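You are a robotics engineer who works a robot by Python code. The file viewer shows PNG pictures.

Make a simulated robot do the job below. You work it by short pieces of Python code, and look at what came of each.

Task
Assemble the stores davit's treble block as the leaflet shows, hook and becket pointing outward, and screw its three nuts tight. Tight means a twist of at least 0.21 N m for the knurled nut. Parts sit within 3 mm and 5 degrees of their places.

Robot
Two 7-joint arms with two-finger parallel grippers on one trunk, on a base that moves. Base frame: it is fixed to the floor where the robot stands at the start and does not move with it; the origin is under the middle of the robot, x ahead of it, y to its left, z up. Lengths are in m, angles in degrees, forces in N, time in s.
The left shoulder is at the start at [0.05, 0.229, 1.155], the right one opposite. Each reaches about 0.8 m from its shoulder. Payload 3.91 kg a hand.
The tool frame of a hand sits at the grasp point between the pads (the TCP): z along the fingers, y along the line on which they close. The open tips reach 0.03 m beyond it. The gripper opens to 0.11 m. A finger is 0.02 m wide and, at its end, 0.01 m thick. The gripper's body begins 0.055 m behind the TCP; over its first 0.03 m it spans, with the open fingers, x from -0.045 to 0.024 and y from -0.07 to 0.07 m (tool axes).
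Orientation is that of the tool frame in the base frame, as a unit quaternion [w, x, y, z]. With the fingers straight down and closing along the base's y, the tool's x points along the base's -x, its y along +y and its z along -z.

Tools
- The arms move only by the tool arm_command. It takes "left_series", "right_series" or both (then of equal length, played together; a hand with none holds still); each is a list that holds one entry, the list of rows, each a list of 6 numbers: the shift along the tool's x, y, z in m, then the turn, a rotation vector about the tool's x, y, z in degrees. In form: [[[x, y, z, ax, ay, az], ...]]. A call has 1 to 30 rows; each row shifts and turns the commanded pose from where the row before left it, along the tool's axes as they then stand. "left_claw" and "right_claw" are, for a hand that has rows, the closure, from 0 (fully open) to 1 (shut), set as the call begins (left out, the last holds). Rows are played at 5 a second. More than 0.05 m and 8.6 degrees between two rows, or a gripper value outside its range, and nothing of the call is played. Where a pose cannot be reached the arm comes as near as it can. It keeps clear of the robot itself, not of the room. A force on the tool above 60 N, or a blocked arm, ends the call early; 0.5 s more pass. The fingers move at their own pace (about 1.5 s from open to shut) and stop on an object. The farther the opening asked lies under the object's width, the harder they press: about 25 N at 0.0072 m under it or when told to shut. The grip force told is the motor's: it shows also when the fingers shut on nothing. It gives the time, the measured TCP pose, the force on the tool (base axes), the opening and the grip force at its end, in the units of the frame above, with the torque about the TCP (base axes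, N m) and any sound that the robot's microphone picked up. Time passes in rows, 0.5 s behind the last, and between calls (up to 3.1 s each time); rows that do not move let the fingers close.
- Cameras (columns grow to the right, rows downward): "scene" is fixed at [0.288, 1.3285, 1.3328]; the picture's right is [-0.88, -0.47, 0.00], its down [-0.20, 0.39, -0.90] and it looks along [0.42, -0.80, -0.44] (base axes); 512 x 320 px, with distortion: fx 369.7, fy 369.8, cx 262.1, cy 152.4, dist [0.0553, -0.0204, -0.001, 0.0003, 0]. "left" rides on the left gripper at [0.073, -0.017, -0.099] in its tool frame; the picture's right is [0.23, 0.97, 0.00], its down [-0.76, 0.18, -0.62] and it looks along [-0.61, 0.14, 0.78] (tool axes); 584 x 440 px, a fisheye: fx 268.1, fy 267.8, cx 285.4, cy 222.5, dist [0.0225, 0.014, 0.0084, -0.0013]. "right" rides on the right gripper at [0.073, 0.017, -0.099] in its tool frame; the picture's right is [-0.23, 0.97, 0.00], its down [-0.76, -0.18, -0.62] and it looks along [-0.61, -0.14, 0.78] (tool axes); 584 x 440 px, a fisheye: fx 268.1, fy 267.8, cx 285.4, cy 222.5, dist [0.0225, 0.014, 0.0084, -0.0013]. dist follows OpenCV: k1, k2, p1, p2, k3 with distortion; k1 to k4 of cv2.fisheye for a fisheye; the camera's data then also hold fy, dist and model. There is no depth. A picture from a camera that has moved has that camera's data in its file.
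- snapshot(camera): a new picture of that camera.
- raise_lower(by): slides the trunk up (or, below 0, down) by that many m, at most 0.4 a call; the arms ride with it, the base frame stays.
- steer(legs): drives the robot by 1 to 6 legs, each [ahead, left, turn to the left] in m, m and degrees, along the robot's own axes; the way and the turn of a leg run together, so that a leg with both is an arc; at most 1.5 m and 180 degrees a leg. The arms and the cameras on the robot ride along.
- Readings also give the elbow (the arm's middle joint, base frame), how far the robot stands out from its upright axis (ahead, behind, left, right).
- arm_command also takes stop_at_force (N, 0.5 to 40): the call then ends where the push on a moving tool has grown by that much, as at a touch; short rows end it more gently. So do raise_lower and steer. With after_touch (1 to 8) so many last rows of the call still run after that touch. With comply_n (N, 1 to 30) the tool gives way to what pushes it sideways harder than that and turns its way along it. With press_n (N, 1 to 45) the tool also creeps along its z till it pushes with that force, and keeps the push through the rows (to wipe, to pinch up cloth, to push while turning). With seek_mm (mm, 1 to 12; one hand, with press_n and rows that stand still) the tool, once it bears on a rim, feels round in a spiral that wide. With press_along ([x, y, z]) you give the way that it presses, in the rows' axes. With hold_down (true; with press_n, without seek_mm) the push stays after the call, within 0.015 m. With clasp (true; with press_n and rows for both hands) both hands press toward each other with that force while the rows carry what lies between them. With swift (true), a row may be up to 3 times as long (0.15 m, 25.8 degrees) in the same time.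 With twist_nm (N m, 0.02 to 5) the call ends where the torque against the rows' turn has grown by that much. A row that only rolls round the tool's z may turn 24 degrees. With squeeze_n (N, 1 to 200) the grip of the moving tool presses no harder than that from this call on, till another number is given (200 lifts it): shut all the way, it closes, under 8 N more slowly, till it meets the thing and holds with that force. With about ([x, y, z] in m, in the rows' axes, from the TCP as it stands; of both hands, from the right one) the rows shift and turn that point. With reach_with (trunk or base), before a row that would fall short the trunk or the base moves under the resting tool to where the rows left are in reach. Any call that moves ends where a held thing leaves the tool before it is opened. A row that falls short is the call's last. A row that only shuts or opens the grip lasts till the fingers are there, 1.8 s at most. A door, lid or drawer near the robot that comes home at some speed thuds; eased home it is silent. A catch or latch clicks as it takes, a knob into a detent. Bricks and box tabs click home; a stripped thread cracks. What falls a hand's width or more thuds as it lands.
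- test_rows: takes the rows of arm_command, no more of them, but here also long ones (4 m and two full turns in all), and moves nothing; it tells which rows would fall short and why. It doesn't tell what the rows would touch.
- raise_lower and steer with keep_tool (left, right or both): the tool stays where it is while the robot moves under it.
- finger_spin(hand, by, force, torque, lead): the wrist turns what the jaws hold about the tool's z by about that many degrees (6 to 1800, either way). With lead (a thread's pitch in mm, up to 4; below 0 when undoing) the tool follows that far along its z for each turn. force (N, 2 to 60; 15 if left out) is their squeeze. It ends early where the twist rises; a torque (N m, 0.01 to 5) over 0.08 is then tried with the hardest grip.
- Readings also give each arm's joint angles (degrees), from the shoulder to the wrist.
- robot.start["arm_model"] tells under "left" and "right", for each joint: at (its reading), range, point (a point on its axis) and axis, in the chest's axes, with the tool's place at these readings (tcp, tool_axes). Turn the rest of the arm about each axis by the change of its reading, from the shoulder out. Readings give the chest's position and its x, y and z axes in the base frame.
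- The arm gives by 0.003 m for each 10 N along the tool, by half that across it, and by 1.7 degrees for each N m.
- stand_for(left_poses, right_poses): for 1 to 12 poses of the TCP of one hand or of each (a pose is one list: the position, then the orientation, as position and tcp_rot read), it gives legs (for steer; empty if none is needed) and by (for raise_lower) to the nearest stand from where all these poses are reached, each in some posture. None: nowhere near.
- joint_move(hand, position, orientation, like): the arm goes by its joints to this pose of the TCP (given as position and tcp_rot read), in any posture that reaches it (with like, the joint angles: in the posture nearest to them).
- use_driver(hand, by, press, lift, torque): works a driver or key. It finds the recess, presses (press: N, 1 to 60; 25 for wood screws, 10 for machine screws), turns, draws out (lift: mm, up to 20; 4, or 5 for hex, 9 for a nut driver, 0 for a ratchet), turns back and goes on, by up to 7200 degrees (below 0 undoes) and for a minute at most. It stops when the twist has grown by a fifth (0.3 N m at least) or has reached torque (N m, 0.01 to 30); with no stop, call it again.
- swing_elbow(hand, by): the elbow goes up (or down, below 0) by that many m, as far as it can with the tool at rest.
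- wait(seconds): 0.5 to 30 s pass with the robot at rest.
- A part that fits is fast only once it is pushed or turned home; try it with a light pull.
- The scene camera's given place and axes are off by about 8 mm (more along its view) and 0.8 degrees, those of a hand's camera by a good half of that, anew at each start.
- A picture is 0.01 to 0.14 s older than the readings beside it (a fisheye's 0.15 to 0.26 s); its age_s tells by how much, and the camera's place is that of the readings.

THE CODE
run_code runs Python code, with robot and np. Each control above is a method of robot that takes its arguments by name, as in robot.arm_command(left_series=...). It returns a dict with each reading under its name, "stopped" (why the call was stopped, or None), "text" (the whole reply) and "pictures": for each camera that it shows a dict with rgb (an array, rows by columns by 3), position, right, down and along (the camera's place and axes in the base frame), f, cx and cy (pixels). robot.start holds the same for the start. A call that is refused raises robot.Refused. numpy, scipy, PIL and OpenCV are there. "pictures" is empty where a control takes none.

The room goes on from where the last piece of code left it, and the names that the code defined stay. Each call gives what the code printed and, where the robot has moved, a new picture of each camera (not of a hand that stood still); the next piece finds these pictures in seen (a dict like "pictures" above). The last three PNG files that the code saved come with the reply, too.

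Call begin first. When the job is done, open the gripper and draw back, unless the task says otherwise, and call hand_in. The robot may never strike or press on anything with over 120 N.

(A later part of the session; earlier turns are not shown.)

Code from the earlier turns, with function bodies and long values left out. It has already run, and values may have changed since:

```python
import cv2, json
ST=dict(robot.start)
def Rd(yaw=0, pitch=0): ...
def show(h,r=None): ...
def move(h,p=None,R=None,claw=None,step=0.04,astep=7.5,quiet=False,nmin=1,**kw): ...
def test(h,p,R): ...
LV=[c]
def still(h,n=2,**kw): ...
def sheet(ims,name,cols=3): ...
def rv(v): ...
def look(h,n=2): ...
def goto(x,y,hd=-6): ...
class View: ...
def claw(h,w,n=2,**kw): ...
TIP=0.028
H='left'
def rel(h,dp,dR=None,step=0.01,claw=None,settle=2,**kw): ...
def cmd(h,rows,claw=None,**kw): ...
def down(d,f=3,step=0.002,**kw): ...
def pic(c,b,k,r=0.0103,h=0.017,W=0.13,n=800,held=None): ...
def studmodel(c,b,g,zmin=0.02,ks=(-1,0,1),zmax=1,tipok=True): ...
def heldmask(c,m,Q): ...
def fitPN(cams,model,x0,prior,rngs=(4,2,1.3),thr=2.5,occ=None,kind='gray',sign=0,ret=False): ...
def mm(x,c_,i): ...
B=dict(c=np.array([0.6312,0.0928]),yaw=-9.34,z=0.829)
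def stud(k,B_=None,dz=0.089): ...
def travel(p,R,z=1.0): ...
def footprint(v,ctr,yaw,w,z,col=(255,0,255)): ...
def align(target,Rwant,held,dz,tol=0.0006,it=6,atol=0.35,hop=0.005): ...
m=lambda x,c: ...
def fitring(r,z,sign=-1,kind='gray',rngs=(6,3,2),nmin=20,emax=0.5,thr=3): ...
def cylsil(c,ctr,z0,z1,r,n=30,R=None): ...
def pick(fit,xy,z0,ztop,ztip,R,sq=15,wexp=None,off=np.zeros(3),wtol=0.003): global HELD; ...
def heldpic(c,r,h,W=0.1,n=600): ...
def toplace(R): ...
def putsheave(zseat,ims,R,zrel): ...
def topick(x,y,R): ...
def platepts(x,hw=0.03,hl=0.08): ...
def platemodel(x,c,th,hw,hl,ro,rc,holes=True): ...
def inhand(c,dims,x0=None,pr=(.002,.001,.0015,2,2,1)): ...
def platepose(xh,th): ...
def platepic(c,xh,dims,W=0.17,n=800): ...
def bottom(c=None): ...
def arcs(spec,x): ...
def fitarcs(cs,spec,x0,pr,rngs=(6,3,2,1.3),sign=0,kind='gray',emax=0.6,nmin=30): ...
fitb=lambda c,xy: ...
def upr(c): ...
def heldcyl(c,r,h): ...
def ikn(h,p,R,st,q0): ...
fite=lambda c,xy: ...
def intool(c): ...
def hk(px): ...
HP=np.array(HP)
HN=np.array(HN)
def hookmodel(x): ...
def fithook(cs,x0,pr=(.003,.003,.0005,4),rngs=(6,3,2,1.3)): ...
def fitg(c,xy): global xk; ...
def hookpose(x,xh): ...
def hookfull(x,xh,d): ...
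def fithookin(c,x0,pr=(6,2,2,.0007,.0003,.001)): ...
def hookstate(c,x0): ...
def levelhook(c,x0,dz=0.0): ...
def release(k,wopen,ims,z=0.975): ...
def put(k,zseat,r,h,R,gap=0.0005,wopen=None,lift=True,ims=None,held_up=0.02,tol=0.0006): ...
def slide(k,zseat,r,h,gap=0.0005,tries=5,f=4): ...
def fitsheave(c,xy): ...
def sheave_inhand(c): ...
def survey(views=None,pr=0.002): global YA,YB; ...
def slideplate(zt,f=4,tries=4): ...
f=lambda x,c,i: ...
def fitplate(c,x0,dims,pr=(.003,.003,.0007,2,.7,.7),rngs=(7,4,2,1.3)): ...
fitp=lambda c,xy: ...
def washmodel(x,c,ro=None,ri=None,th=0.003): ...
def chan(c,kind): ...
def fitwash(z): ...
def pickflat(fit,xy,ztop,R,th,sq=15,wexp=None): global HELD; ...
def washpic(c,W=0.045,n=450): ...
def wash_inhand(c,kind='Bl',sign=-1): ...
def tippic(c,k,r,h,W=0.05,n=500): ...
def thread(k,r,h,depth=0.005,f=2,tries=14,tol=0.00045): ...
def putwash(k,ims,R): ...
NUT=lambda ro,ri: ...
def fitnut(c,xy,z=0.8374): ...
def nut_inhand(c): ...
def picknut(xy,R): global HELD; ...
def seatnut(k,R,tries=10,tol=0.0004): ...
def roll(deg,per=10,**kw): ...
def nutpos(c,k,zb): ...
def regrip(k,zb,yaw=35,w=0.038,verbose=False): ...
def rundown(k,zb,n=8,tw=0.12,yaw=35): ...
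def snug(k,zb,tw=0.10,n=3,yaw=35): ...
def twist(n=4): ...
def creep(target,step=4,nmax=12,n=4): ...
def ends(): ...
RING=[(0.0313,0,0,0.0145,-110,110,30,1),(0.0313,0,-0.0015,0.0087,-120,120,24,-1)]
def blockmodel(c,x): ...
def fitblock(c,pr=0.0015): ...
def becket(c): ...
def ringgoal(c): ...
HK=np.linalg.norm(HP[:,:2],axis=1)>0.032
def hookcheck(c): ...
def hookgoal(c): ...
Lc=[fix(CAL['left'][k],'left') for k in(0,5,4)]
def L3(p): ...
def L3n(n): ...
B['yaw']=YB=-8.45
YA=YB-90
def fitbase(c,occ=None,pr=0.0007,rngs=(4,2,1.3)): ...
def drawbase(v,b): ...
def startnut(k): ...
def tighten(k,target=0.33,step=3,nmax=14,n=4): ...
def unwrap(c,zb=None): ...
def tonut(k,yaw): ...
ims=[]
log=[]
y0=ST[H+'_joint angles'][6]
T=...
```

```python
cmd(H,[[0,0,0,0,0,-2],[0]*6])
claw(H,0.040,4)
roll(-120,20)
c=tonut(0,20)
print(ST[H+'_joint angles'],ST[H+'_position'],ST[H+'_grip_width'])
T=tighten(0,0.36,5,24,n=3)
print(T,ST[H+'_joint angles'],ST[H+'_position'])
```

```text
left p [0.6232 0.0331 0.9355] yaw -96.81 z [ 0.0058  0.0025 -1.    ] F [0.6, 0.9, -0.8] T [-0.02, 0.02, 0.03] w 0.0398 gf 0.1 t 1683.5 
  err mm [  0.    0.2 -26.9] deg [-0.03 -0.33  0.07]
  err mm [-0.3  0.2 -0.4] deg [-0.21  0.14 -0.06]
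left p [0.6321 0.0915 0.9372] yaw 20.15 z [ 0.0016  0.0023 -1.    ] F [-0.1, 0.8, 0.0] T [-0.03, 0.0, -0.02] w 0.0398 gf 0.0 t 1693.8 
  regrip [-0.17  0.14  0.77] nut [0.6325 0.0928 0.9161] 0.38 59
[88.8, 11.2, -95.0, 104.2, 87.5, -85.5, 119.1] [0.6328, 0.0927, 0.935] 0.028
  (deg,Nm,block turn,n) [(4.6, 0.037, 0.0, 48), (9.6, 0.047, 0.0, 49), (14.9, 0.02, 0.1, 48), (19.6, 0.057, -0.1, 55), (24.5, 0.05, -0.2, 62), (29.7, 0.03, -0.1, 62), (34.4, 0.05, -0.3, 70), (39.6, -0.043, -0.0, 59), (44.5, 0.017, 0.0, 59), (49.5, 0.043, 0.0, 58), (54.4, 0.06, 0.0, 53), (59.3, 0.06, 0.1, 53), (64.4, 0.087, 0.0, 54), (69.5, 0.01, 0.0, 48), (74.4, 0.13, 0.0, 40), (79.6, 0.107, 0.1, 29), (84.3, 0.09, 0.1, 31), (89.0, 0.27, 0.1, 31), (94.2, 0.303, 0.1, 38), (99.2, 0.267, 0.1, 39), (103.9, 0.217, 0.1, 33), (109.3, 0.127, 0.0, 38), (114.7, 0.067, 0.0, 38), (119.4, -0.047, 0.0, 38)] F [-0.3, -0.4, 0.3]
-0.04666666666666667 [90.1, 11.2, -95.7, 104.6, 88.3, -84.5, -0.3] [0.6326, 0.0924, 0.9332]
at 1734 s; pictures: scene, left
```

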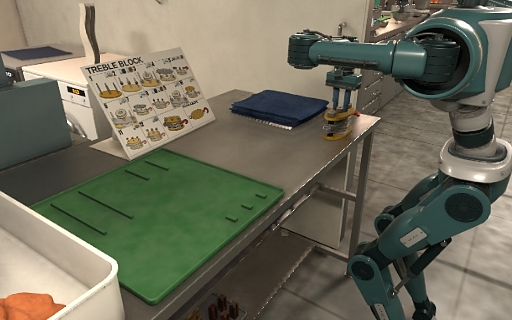

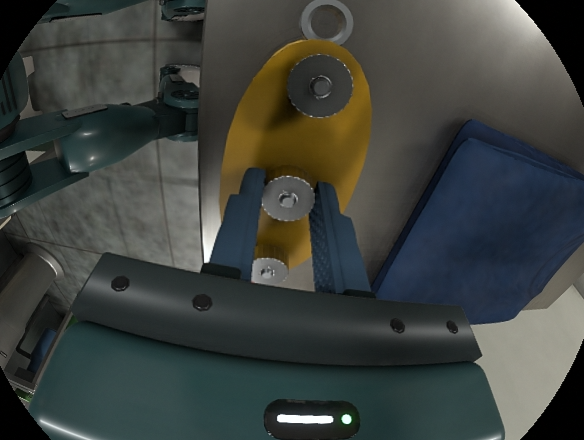

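```python
claw(H,0.036,3);rel(H,[0,0,0.0018]);claw(H,0,5,squeeze_n=25)
ims=[];log=[]
y0=ST[H+'_joint angles'][6]
for i in range(24):
    cmd(H,[[0,0,0,0,0,2.5],[0]*6])
    T=twist(3);c=look(H,0);ims.append(unwrap(c));log.append((round(y0-ST[H+'_joint angles'][6],1),round(T,3),ST[H+'_grip_width']))
    if T>0.36: break
print(log,ST[H+'_position'],ST[H+'_wrist_force'])
sheet(ims[-8:],'a.png',1)
```

```text
[(2.6, 0.06, 0.0269), (4.8, 0.24, 0.0268), (7.1, 0.357, 0.0271), (9.3, 0.347, 0.0272), (11.9, 0.327, 0.0275), (14.8, 0.213, 0.0278), (17.1, 0.243, 0.0279), (19.8, 0.227, 0.0278), (22.0, 0.203, 0.0282), (24.8, 0.133, 0.0282), (27.4, 0.113, 0.028), (29.7, 0.103, 0.0279), (32.5, 0.04, 0.0276), (34.9, 0.037, 0.0275), (37.5, -0.043, 0.027), (39.8, 0.143, 0.0271), (41.9, 0.28, 0.0268), (44.3, 0.417, 0.027)] [0.6327, 0.091, 0.9361] [1.5, 1.8, 0.2]
at 1763 s; pictures: scene, left, a.png
```

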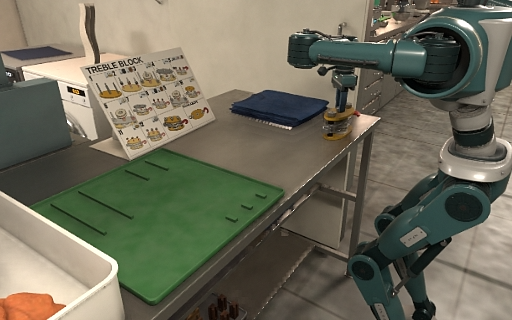

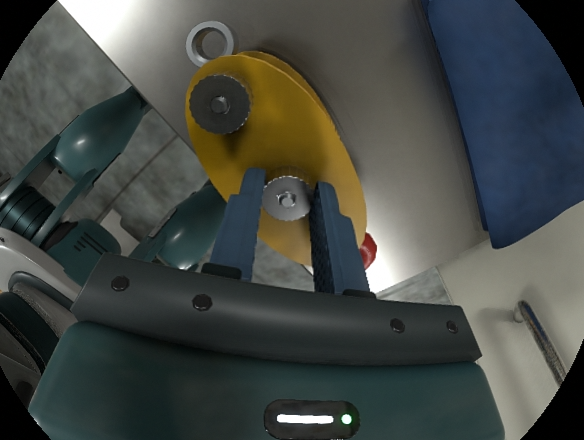

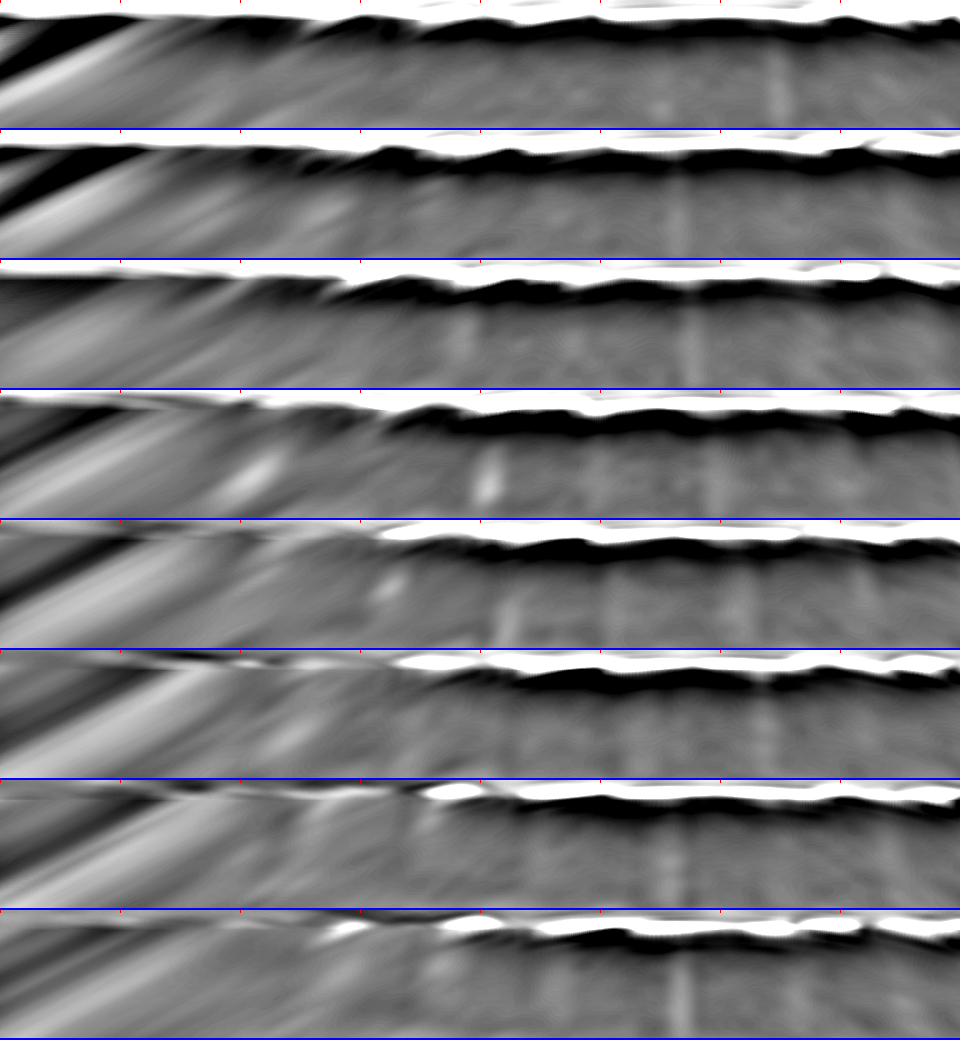

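```python
def finecheck(nmax=30,step=2.5,target=0.35):
    log=[];y0=ST[H+'_joint angles'][6]
    for i in range(nmax):
        cmd(H,[[0,0,0,0,0,step],[0]*6])
        T=twist(3);log.append((round(y0-ST[H+'_joint angles'][6],1),round(T,3),ST[H+'_grip_width']))
        if T>target: break
    print(log,ST[H+'_position'],ST[H+'_wrist_force'],'hold',twist(5));return T
print('hold',twist(5))
cmd(H,[[0,0,0,0,0,-2],[0]*6])
claw(H,0.040,4)
roll(-140,20)
c=tonut(1,0)
finecheck()
```

```text
hold 0.40599999999999997
left p [0.6314 0.0923 0.935 ] yaw -2.52 z [ 0.0061  0.0039 -1.    ] F [0.5, -0.1, 0.2] T [0.01, -0.02, 0.01] w 0.04 gf 0.0 t 1768.1 
  err mm [  1.8  -1.1 -26.2] deg [ 0.18  0.05 -0.27]
  err mm [-0.4  0.5  2.3] deg [0.16 0.08 0.21]
  err mm [-1.3 -0.3  0. ] deg [0.13 0.07 0.25]
  err mm [ 1.   0.1 -1.1] deg [0.14 0.09 0.21]
left p [0.6436 0.1517 0.9356] yaw -0.23 z [ 0.002 -0.002 -1.   ] F [0.4, -0.3, 0.4] T [0.03, -0.02, 0.03] w 0.04 gf 0.1 t 1777.9 
  regrip [-0.07 -0.35 -0.02] nut [0.6428 0.151  0.9162] 0.4 58
[(2.0, 0.383, 0.0271)] [0.6435, 0.1513, 0.9353] [0.3, -3.3, -0.4] hold 0.342
at 1785 s; pictures: scene, left
```

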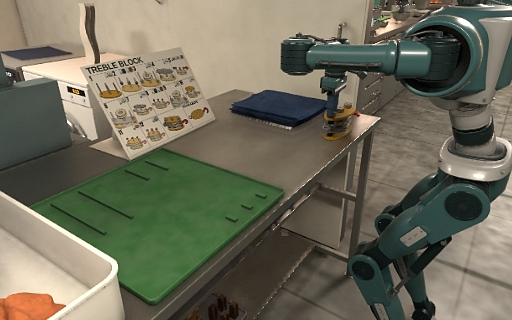

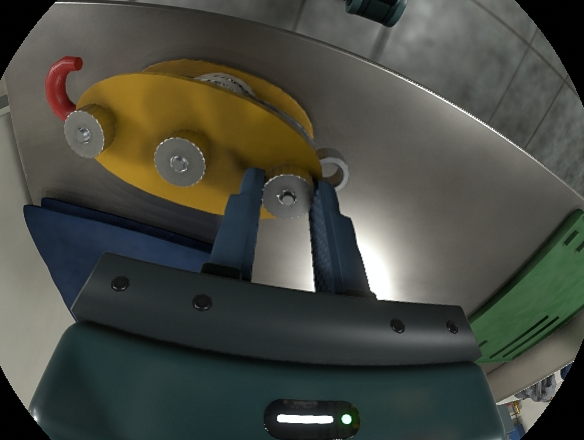

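```python
cmd(H,[[0,0,0,0,0,-1.5],[0]*6])
c=tonut(-1,0)
finecheck()
```

```text
err mm [ -1.4   1.3 -26.3] deg [-0.06 -0.07  0.  ]
  err mm [ 1.1  1.4 -0.5] deg [-0.05 -0.08  0.09]
  err mm [0.5 0.8 0.8] deg [-0.05 -0.12 -0.02]
left p [0.6222 0.0339 0.9353] yaw -0.11 z [-0.002  0.002 -1.   ] F [-0.2, -0.6, 1.1] T [0.0, 0.0, 0.0] w 0.0402 gf 0.1 t 1794.7 
  regrip [0.56 0.14 0.  ] nut [0.6217 0.0336 0.9161] 0.39 53
[(1.7, 0.343, 0.0272), (4.2, 0.27, 0.0278), (6.7, 0.217, 0.0277), (9.6, 0.167, 0.0279), (11.9, 0.183, 0.0283), (14.5, 0.127, 0.0283), (16.9, 0.133, 0.0279), (19.4, 0.05, 0.0278), (22.2, 0.043, 0.0277), (24.8, 0.007, 0.0276), (27.5, -0.057, 0.0274), (29.9, 0.13, 0.027), (31.8, 0.28, 0.027), (34.2, 0.35, 0.027), (36.6, 0.3, 0.0276), (39.3, 0.273, 0.0273), (42.0, 0.267, 0.0279), (44.6, 0.223, 0.0281), (47.1, 0.19, 0.0286), (49.9, 0.03, 0.0286), (52.0, 0.1, 0.028), (54.7, 0.11, 0.0281), (57.1, 0.073, 0.028), (59.5, -0.04, 0.0278), (62.3, -0.007, 0.0274), (64.8, 0.003, 0.0272), (66.9, 0.223, 0.0271), (69.3, 0.367, 0.0271)] [0.6214, 0.0341, 0.9359] [-0.3, -0.6, -0.3] hold 0.358
at 1841 s; pictures: scene, left
```

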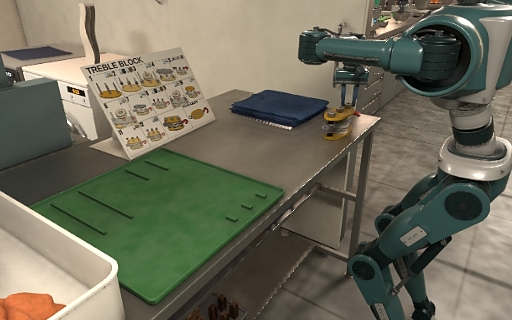

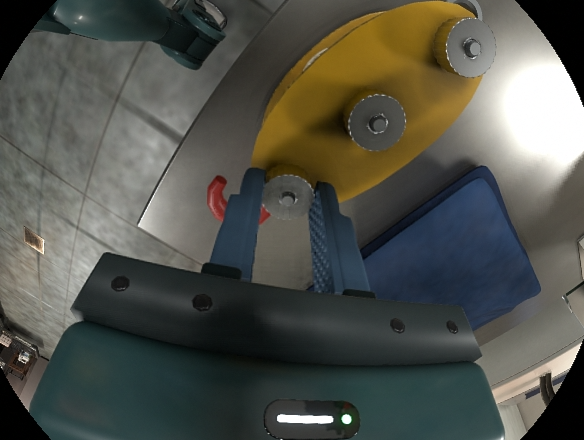

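```python
cmd(H,[[0,0,0,0,0,-2],[0]*6])
claw(H,0.045,4);rel(H,[0,0,0.05],step=0.01)
c=travel([B['c'][0]+0.03,B['c'][1]-0.06,0.985],Rd(YB));show(H)
print(B)
```

```text
left p [0.6619 0.0324 0.9848] yaw -8.72 z [ 0.0043  0.0037 -1.    ] F [-0.4, 0.2, -0.3] T [0.03, -0.01, -0.04] w 0.0452 gf 0.0 t 1847.2 
{'c': array([0.632 , 0.0922]), 'yaw': -8.45, 'z': 0.8293}
at 1847 s; pictures: scene, left
```

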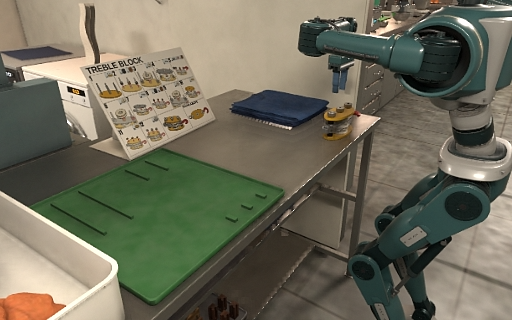

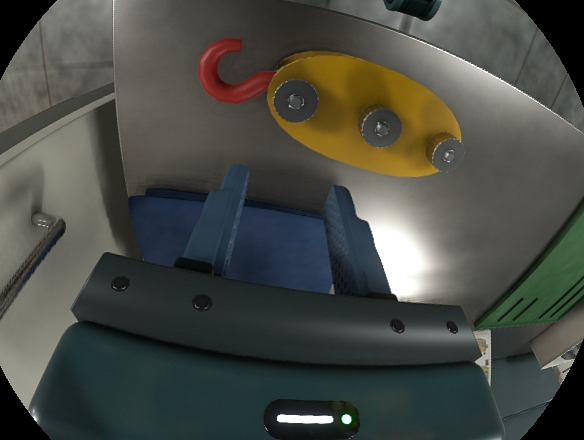

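```python
B['yaw']=-10.1;B['c']=np.array([0.6323,0.0925])
c=look(H)
for k in (-1,0,1): print(k,nutpos(c,k,0.9042))
i1=hookcheck(c)
c=travel([B['c'][0]+0.015,B['c'][1]-0.075,0.985],Rd(YB-40));
for k in (-1,0,1): print(k,nutpos(c,k,0.9042))
i2=hookcheck(c)
c=travel([B['c'][0],B['c'][1]+0.05,0.975],Rd(YA))
for k in (-1,0,1): print(k,nutpos(c,k,0.9042))
i3=becket(c)
sheet([i1,i2,i3],'a.png',3)
```

```text
-1 (array([0.6223, 0.0352, 0.9162]), 0.41, 49)
0 (array([0.6331, 0.0928, 0.9162]), 0.42, 45)
1 (array([0.6439, 0.1517, 0.9162]), 0.33, 43)
[0.6332 0.0927] -10.16 0.34 90 hook [   0.6227    0.0338    0.8702 -103.2824    0.4814    0.0756] 0.2 86 off -3.1
-1 (array([0.6216, 0.0328, 0.9162]), 0.38, 55)
0 (array([0.6327, 0.092 , 0.9161]), 0.35, 56)
1 (array([0.6439, 0.1512, 0.9162]), 0.36, 52)
[0.6326 0.0921] -10.48 0.45 108 hook [   0.6218    0.0331    0.8707 -102.6826   -1.0824    0.2478] 0.29 82 off -2.2
-1 (array([0.6215, 0.0323, 0.9162]), 0.37, 39)
0 (array([0.6327, 0.0909, 0.9162]), 0.26, 54)
1 (array([0.6437, 0.15  , 0.9162]), 0.24, 53)
[0.6326 0.091 ] -10.43 0.35 103 becket [ 0.6435  0.1503  0.8694 77.2469] 0.39 42 off -2.3
at 1854 s; pictures: scene, left, a.png
```

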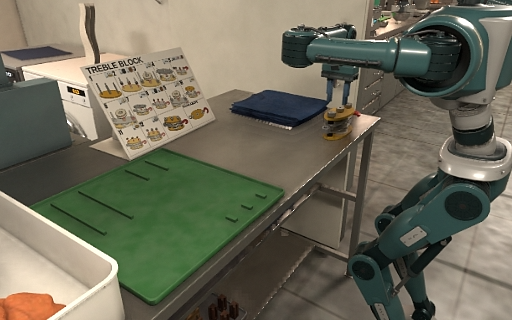

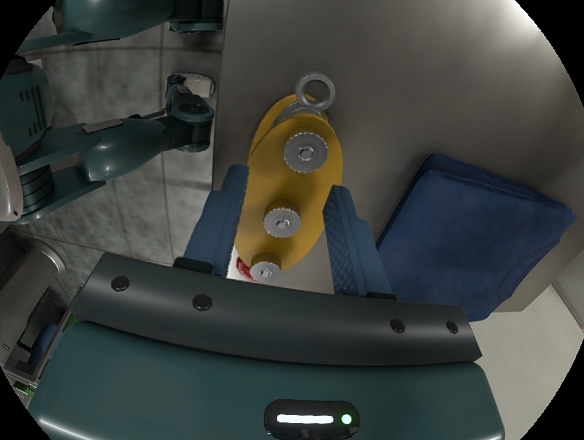

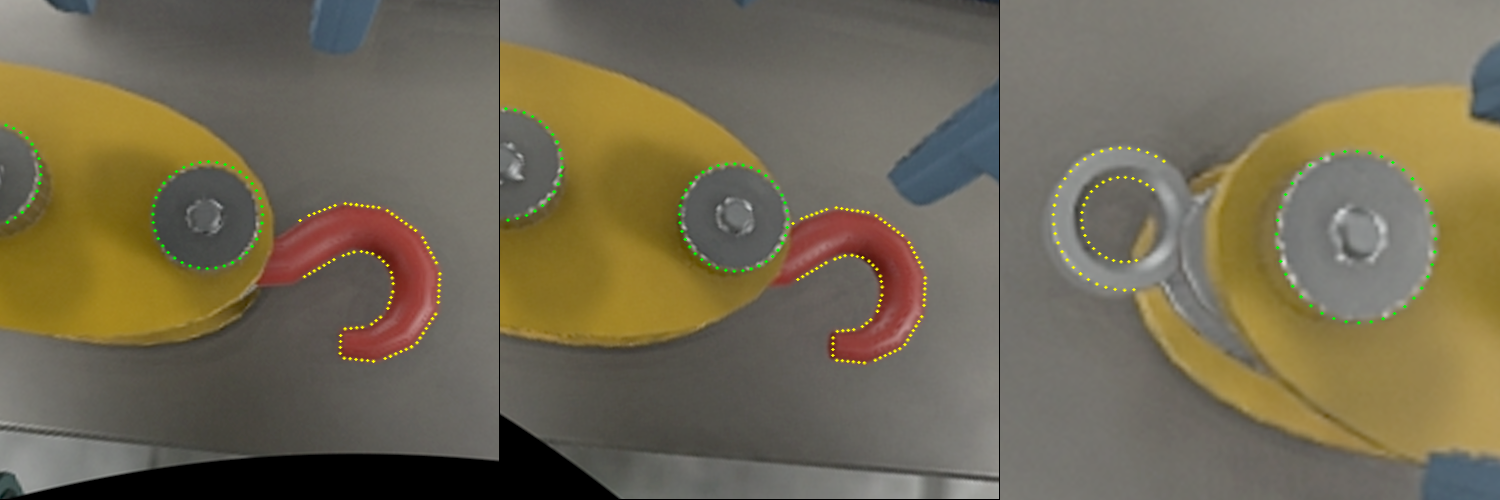

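```python
B['yaw']=-10.4;B['c']=np.array([0.6327,0.092])
print(RING)
ims=[];CS=[]
for dx,dy,yaw in [(0,0.07,YA),(0.0,0.085,YA),(0.03,0.09,YB-45),(0.045,0.095,YB),(-0.02,0.085,YA-40)]:
    try:
        c=travel([B['c'][0]+dx,B['c'][1]+dy,0.975],Rd(yaw));c=look(H,2);CS.append(c)
        ims.append(becket(c))
    except Exception as e: print(dx,dy,yaw,str(e)[:200])
sheet(ims,'a.png',3)
```

```text
[(0.0313, 0, 0, 0.0145, -110, 110, 30, 1), (0.0313, 0, -0.0015, 0.0087, -120, 120, 24, -1)]
[0.6324 0.0925] -10.57 0.28 84 becket [ 0.6435  0.1517  0.8687 77.3327] 0.47 37 off -2.1
[0.6323 0.0929] -10.39 0.28 78 becket [ 0.6431  0.1521  0.8687 77.6494] 0.35 39 off -2.0
[0.633  0.0925] -10.70 0.25 86 becket [ 0.6441  0.1516  0.8689 77.5758] 0.34 37 off -1.7
[0.633 0.093] -10.49 0.23 111 becket [ 0.6439  0.152   0.8688 77.4035] 0.29 41 off -2.1
[0.6318 0.0921] -10.56 0.26 39 becket [ 0.6428  0.1512  0.8691 76.6951] 0.3 34 off -2.7
at 1872 s; pictures: scene, left, a.png
```

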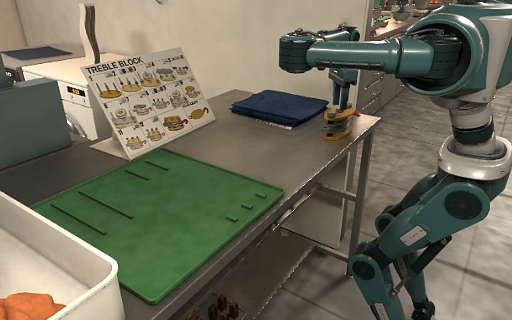

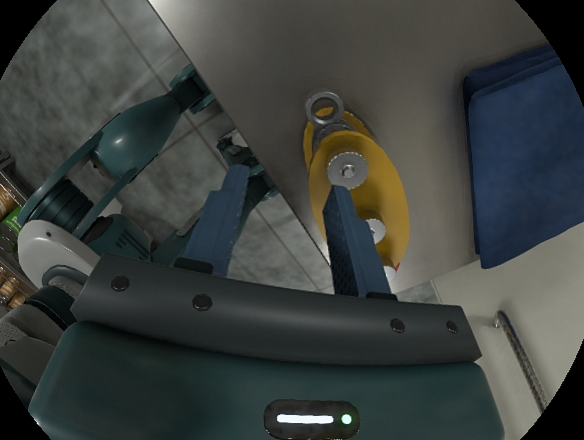

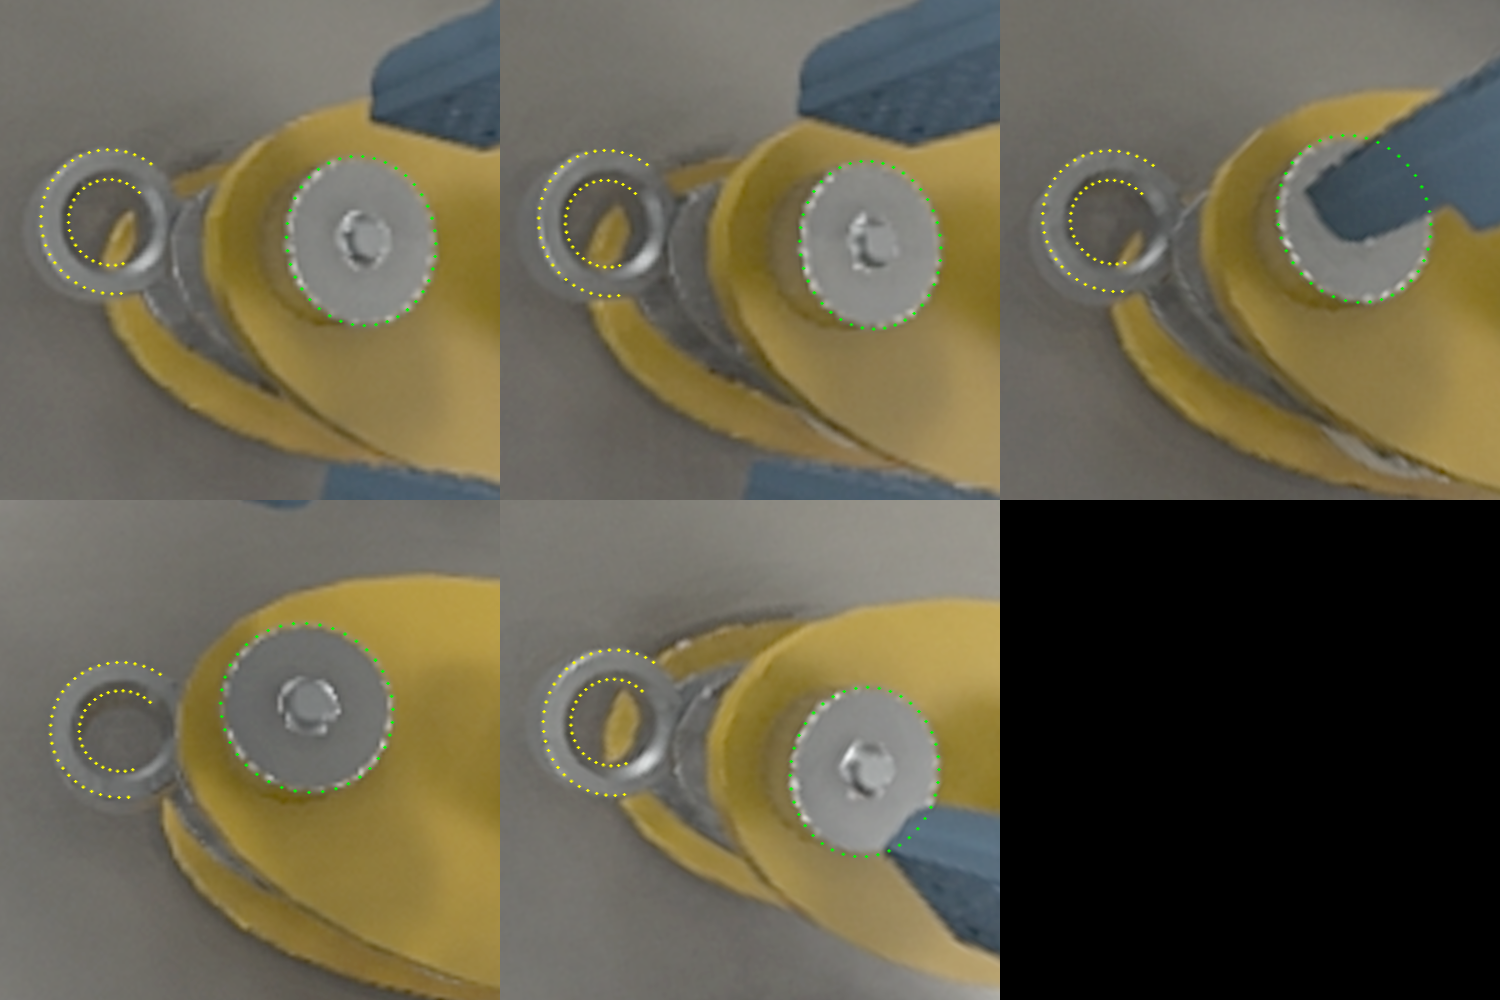

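```python
print(HP.shape,HK.sum() if HK.dtype==bool else len(HK))
im=np.full((700,1000,3),255,np.uint8)
for p,k in zip(HP,np.arange(len(HP))):
    cv2.circle(im,(int(200+p[0]*8000),int(350-p[1]*8000)),2,(255,0,0) if (HK[k] if HK.dtype==bool else k in HK) else (0,0,255),-1)
cv2.line(im,(0,350),(1000,350),(0,160,0),1);cv2.line(im,(200,0),(200,700),(0,160,0),1)
from PIL import Image
Image.fromarray(im).save('a.png')
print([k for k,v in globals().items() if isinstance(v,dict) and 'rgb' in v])
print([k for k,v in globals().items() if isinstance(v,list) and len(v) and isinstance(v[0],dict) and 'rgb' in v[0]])
import os;print(os.listdir('.'))
```

```text
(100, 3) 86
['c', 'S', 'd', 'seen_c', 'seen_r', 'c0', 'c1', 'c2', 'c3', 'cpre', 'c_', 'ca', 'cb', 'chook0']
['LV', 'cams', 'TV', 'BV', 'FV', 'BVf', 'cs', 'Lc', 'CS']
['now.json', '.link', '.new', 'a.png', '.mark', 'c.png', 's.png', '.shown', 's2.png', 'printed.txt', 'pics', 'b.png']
at 1872 s; pictures: a.png
```

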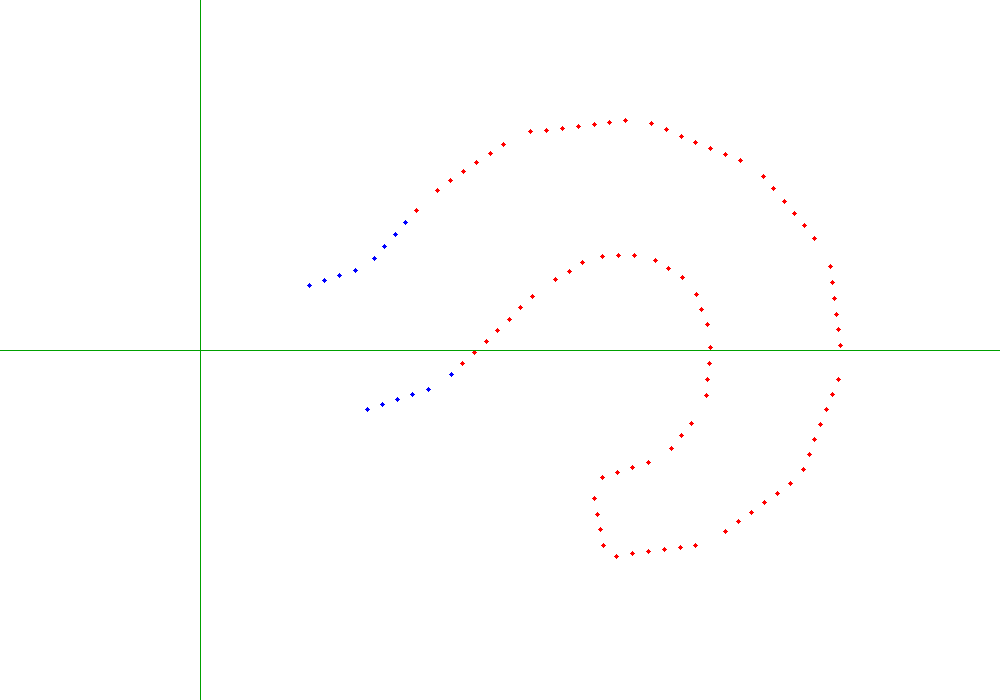

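```python
B['yaw']=-10.45;YB=B['yaw'];YA=YB-90
ax=np.array([np.cos(np.radians(YB-90)),np.sin(np.radians(YB-90)),0]);lat=np.array([np.cos(np.radians(YB)),np.sin(np.radians(YB)),0])
pb=stud(-1)*[1,1,0]+0.054*ax
print(pb,test(H,[pb[0],pb[1],0.893],Rd(YA)))
claw(H,0.075,4)
c=travel([pb[0],pb[1],0.975],Rd(YA));c=look(H,2)
sheet([hookcheck(c)],'a.png',1)
```

```text
[ 0.612  -0.0201  0.    ] every row is in reach
[0.6321 0.0932] -10.58 0.23 37 hook [   0.6211    0.0341    0.8703 -102.3748   -1.0669    0.1074] 0.38 83 off -1.8
at 1878 s; pictures: scene, left, a.png
```

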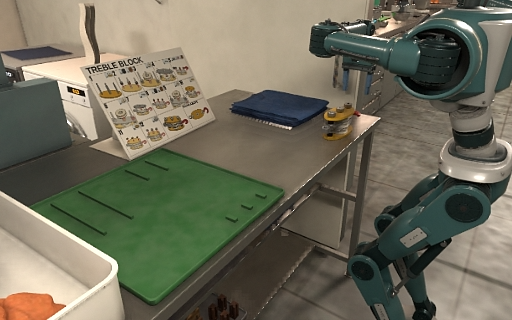

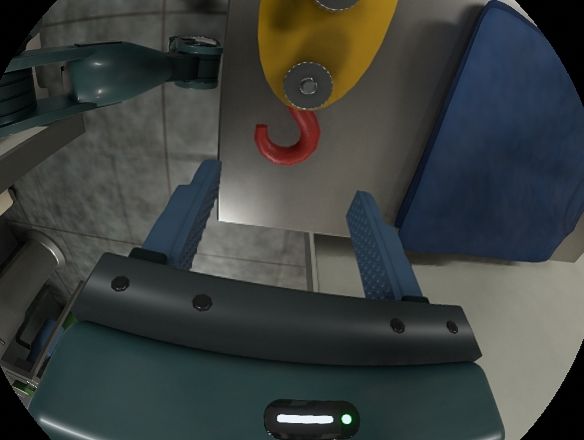

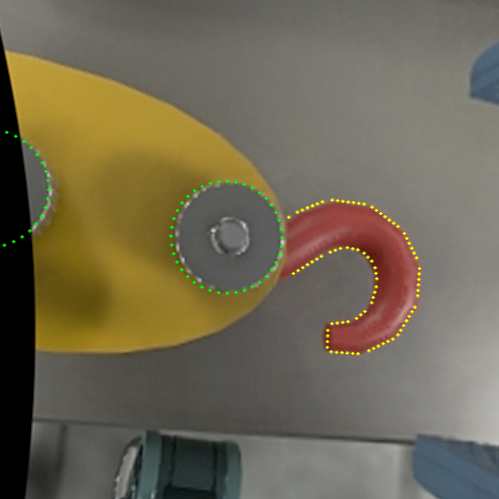

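```python
r=down(c['P'][2]-0.893,3,0.004);assert not r['stopped']
c=look(H,2)
def hookfit(c,x0=None):
    f=lambda x,c,i:(HP[HK]@platepts(x).T+x[:3],HN[HK]@platepts(x).T)
    s,e0,n0=nutpos(c,-1,0.9042)
    x,e,n=fitPN([c],f,[*s[:2],0.8703,-102.4 if x0 is None else x0,0,0],(.0002,.0002,.0005,4,.5,.5),rngs=(8,4,2,1.3),sign=1,kind='red')
    return s,x,e,n,f
s,x,e,n,f=hookfit(c);print(s,x,e,n,c['P'],c['w'])
pts=f(x,0,0)[0];print('hook lat range rel TCP',((pts-c['P'])@lat).min(),((pts-c['P'])@lat).max())
sheet([View(c,stud(-1.6,None,0.042),0.13,700,up=[1,0,0],gamma=0.7).dots(pts,(255,255,0)).im],'a.png',1)
```

```text
left p [ 0.6127 -0.0179  0.893 ] yaw -100.55 z [ 0.0003  0.0028 -1.    ] F [-0.6, 0.2, 0.1] T [-0.02, 0.01, 0.01] w 0.0747 gf 0.0 t 1882.3 
[0.622  0.0331 0.916 ] [   0.622     0.033     0.8707 -102.4629   -0.7528    0.0445] 0.34 56 [ 0.6133 -0.0184  0.8929] 0.0747
hook lat range rel TCP -0.02826200468434766 0.026068062975898573
at 1883 s; pictures: scene, left, a.png
```

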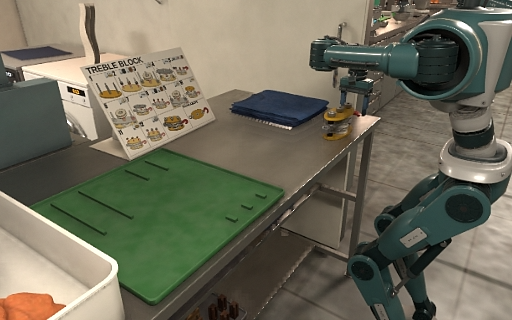

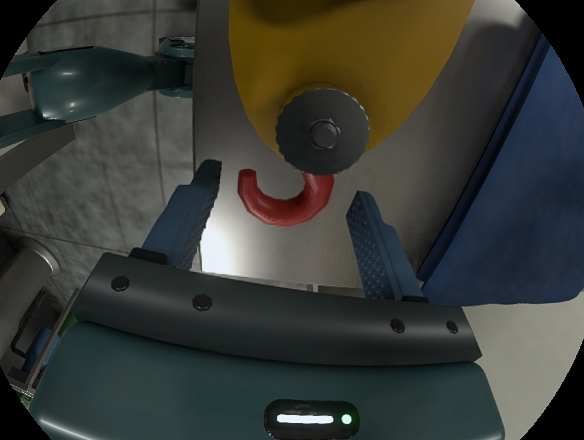

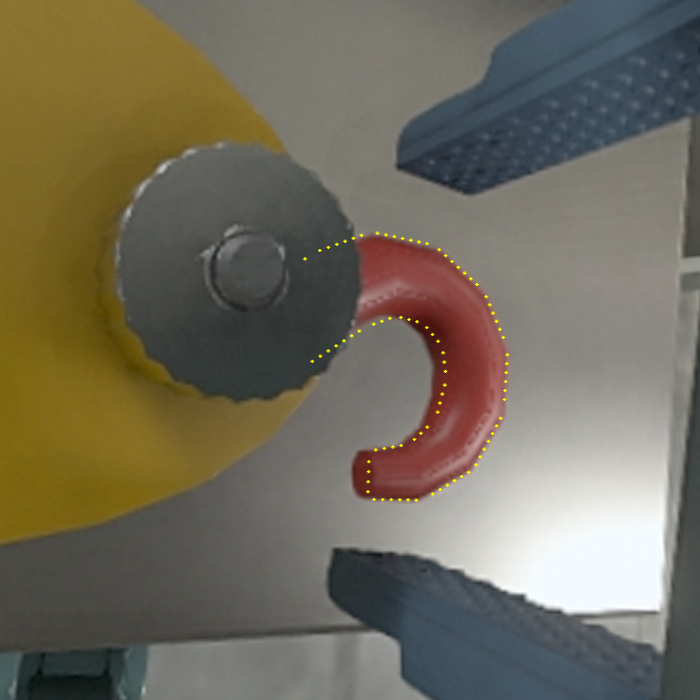

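```python
rel(H,lat*0.006,step=0.002)
still(H,5);F0=np.array(ST[H+'_mean force'])
for i in range(14):
    rel(H,lat*0.0007,settle=4);F=np.array(ST[H+'_mean force'])-F0
    c=look(H,0);s,x,e,n,f=hookfit(c,x[3]);pts=f(x,0,0)[0]
    gap=((pts-c['P'])@lat).min()+c['w']/2
    print(i,'F',round(F@lat,2),'yaw',round(x[3],2),'stud',s[:2],'gap',round(gap*1e3,1),e,n)
    if abs(F@lat)>3 or x[3]>-100.9: break
rel(H,-lat*0.006,step=0.002)
c=look(H,2);s,x,e,n,f=hookfit(c,x[3]);print(s,x,e,n)
```

```text
0 F -0.33 yaw -102.14 stud [0.6223 0.0326] gap 3.3 0.27 57
1 F 0.1 yaw -102.36 stud [0.6215 0.0327] gap 2.4 0.29 60
2 F 0.19 yaw -102.45 stud [0.6216 0.0327] gap 1.9 0.23 59
3 F 0.24 yaw -102.03 stud [0.6221 0.0334] gap 1.0 0.33 58
4 F 0.1 yaw -102.36 stud [0.622  0.0333] gap -0.4 0.34 56
5 F 0.09 yaw -102.48 stud [0.6221 0.0331] gap -0.4 0.32 59
6 F -0.54 yaw -102.57 stud [0.6215 0.0332] gap -1.0 0.32 52
7 F -1.83 yaw -102.43 stud [0.6213 0.0322] gap -1.1 0.26 54
8 F -2.14 yaw -102.25 stud [0.6214 0.0332] gap -1.1 0.42 53
9 F -2.84 yaw -102.01 stud [0.6223 0.0333] gap -1.9 0.47 54
10 F -2.89 yaw -101.85 stud [0.6224 0.0325] gap -1.7 0.3 54
11 F -3.23 yaw -101.6 stud [0.6223 0.0325] gap -1.7 0.35 54
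[0.6224 0.0328 0.916 ] [   0.6224    0.0327    0.8703 -101.4892   -0.2334   -0.0138] 0.35 60
at 1900 s; pictures: scene, left
```

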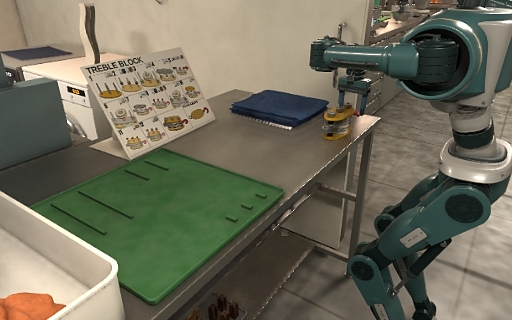

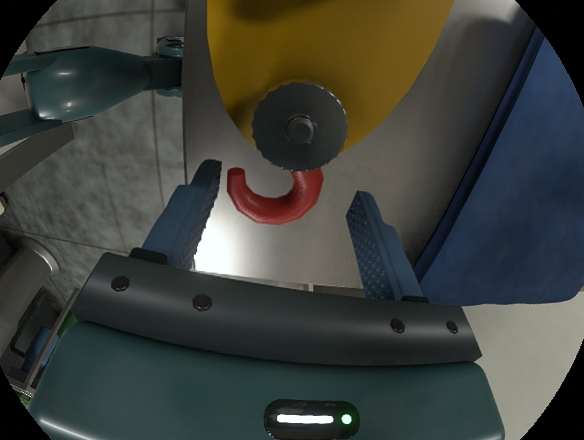

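```python
rel(H,-lat*0.007,step=0.003);rel(H,[0,0,0.09],step=0.015)
ims=[]
c=travel([B['c'][0]-0.012,B['c'][1]-0.085,0.985],Rd(YA));ims.append(hookcheck(c))
c=travel([B['c'][0]+0.03,B['c'][1]-0.06,0.985],Rd(YB));ims.append(hookcheck(c))
c=travel([B['c'][0]+0.045,B['c'][1]+0.095,0.985],Rd(YB));ims.append(becket(c))
sheet(ims,'a.png',3)
c=travel([B['c'][0]-0.07,B['c'][1]+0.01,0.97],Rd(YB,35));c=look(H,2);show(H)
```

```text
[0.6329 0.0921] -10.40 0.36 65 hook [   0.6222    0.033     0.8702 -101.5765   -0.7164    0.1209] 0.27 76 off -1.2
[0.6321 0.0928] -10.56 0.43 94 hook [   0.6213    0.0339    0.8698 -101.4348   -0.1086    0.2334] 0.29 86 off -0.9
[0.6333 0.0928] -10.46 0.22 115 becket [ 0.6442  0.1517  0.8686 78.1417] 0.34 43 off -1.4
left p [0.5639 0.1014 0.9697] yaw -10.41 z [ 0.5651 -0.1015 -0.8188] F [0.4, 0.6, 0.0] T [-0.03, 0.02, 0.0] w 0.0749 gf 0.1 t 1915.5 
at 1916 s; pictures: scene, left, a.png
```

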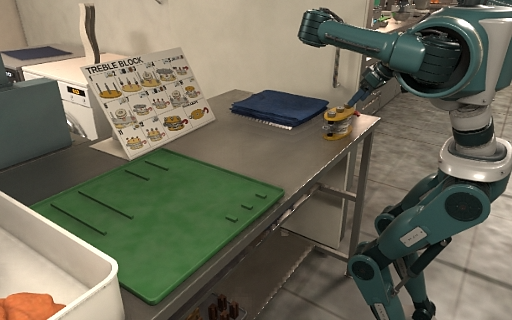

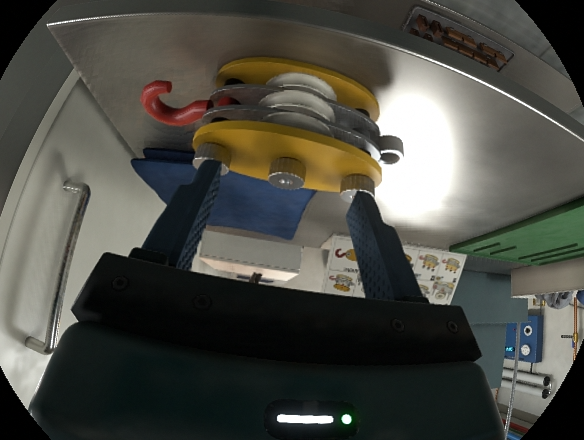

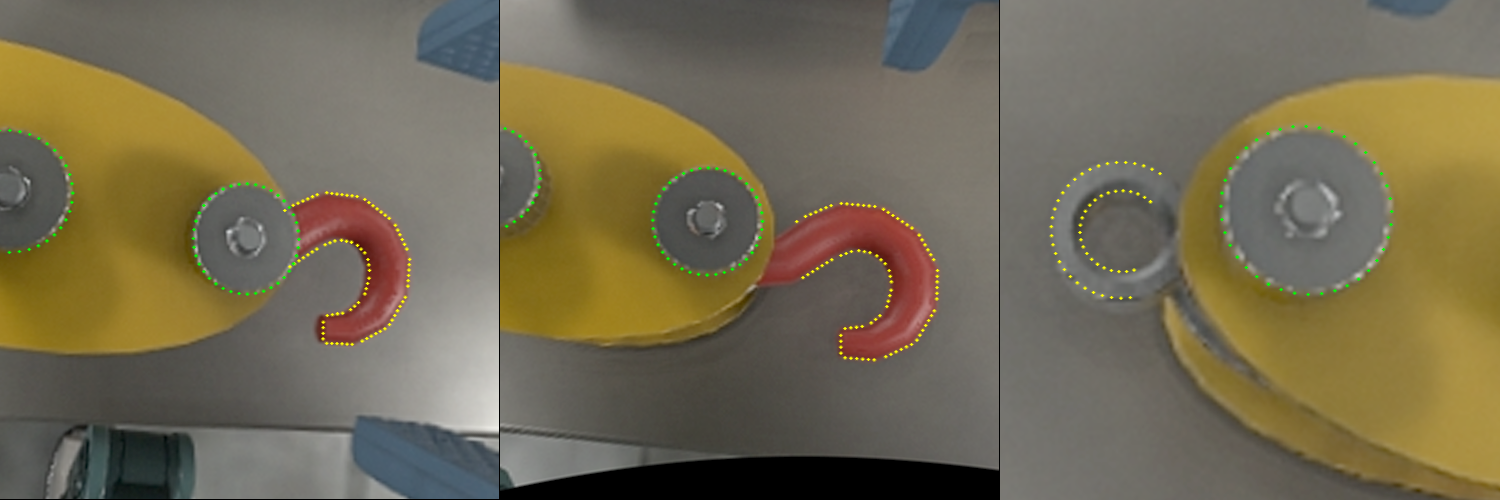

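```python
i1=View(c,[*B['c'],0.872],0.28,1400,H=0.14,gamma=0.7).im
Image.fromarray(i1).save('a.png')
print(type(Lc),len(Lc),[ (x['position'].round(2) if hasattr(x['position'],'round') else x['position']) for x in Lc], len(LV),[np.round(x['position'],2) for x in LV])
for n in ['c.png','s.png','s2.png','b.png']: print(n,Image.open(n).size)
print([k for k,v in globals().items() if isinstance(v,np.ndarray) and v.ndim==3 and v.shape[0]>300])
```

```text
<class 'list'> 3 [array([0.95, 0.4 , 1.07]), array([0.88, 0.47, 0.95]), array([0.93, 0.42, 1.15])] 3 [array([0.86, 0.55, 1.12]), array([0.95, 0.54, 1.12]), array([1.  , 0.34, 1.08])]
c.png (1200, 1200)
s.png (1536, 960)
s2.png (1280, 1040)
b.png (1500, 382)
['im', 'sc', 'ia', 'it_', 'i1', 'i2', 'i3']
at 1916 s; pictures: a.png
```

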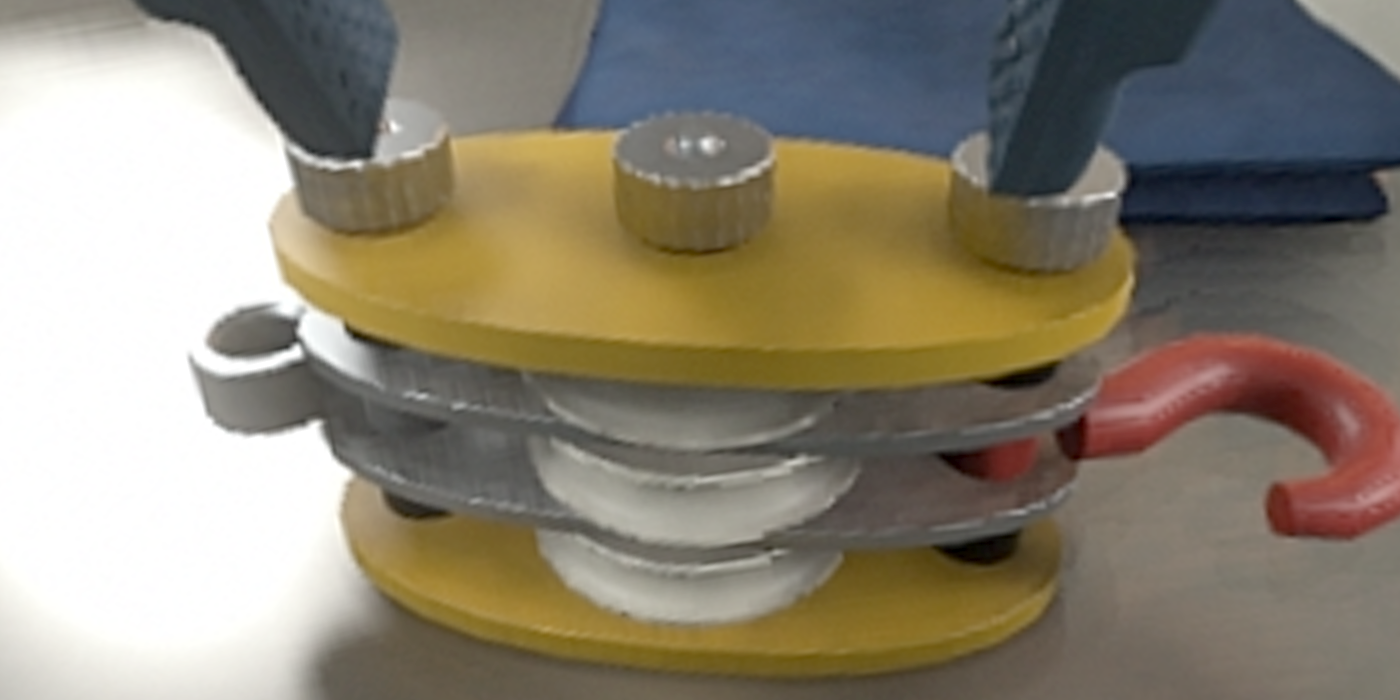

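```python
ims=[]
for x in Lc:
    ims.append(cv2.resize(np.rot90(x['rgb'],2).copy(),None,fx=1.6,fy=1.6,interpolation=cv2.INTER_CUBIC))
sheet(ims,'a.png',2)
```

```text
at 1916 s; pictures: a.png
```

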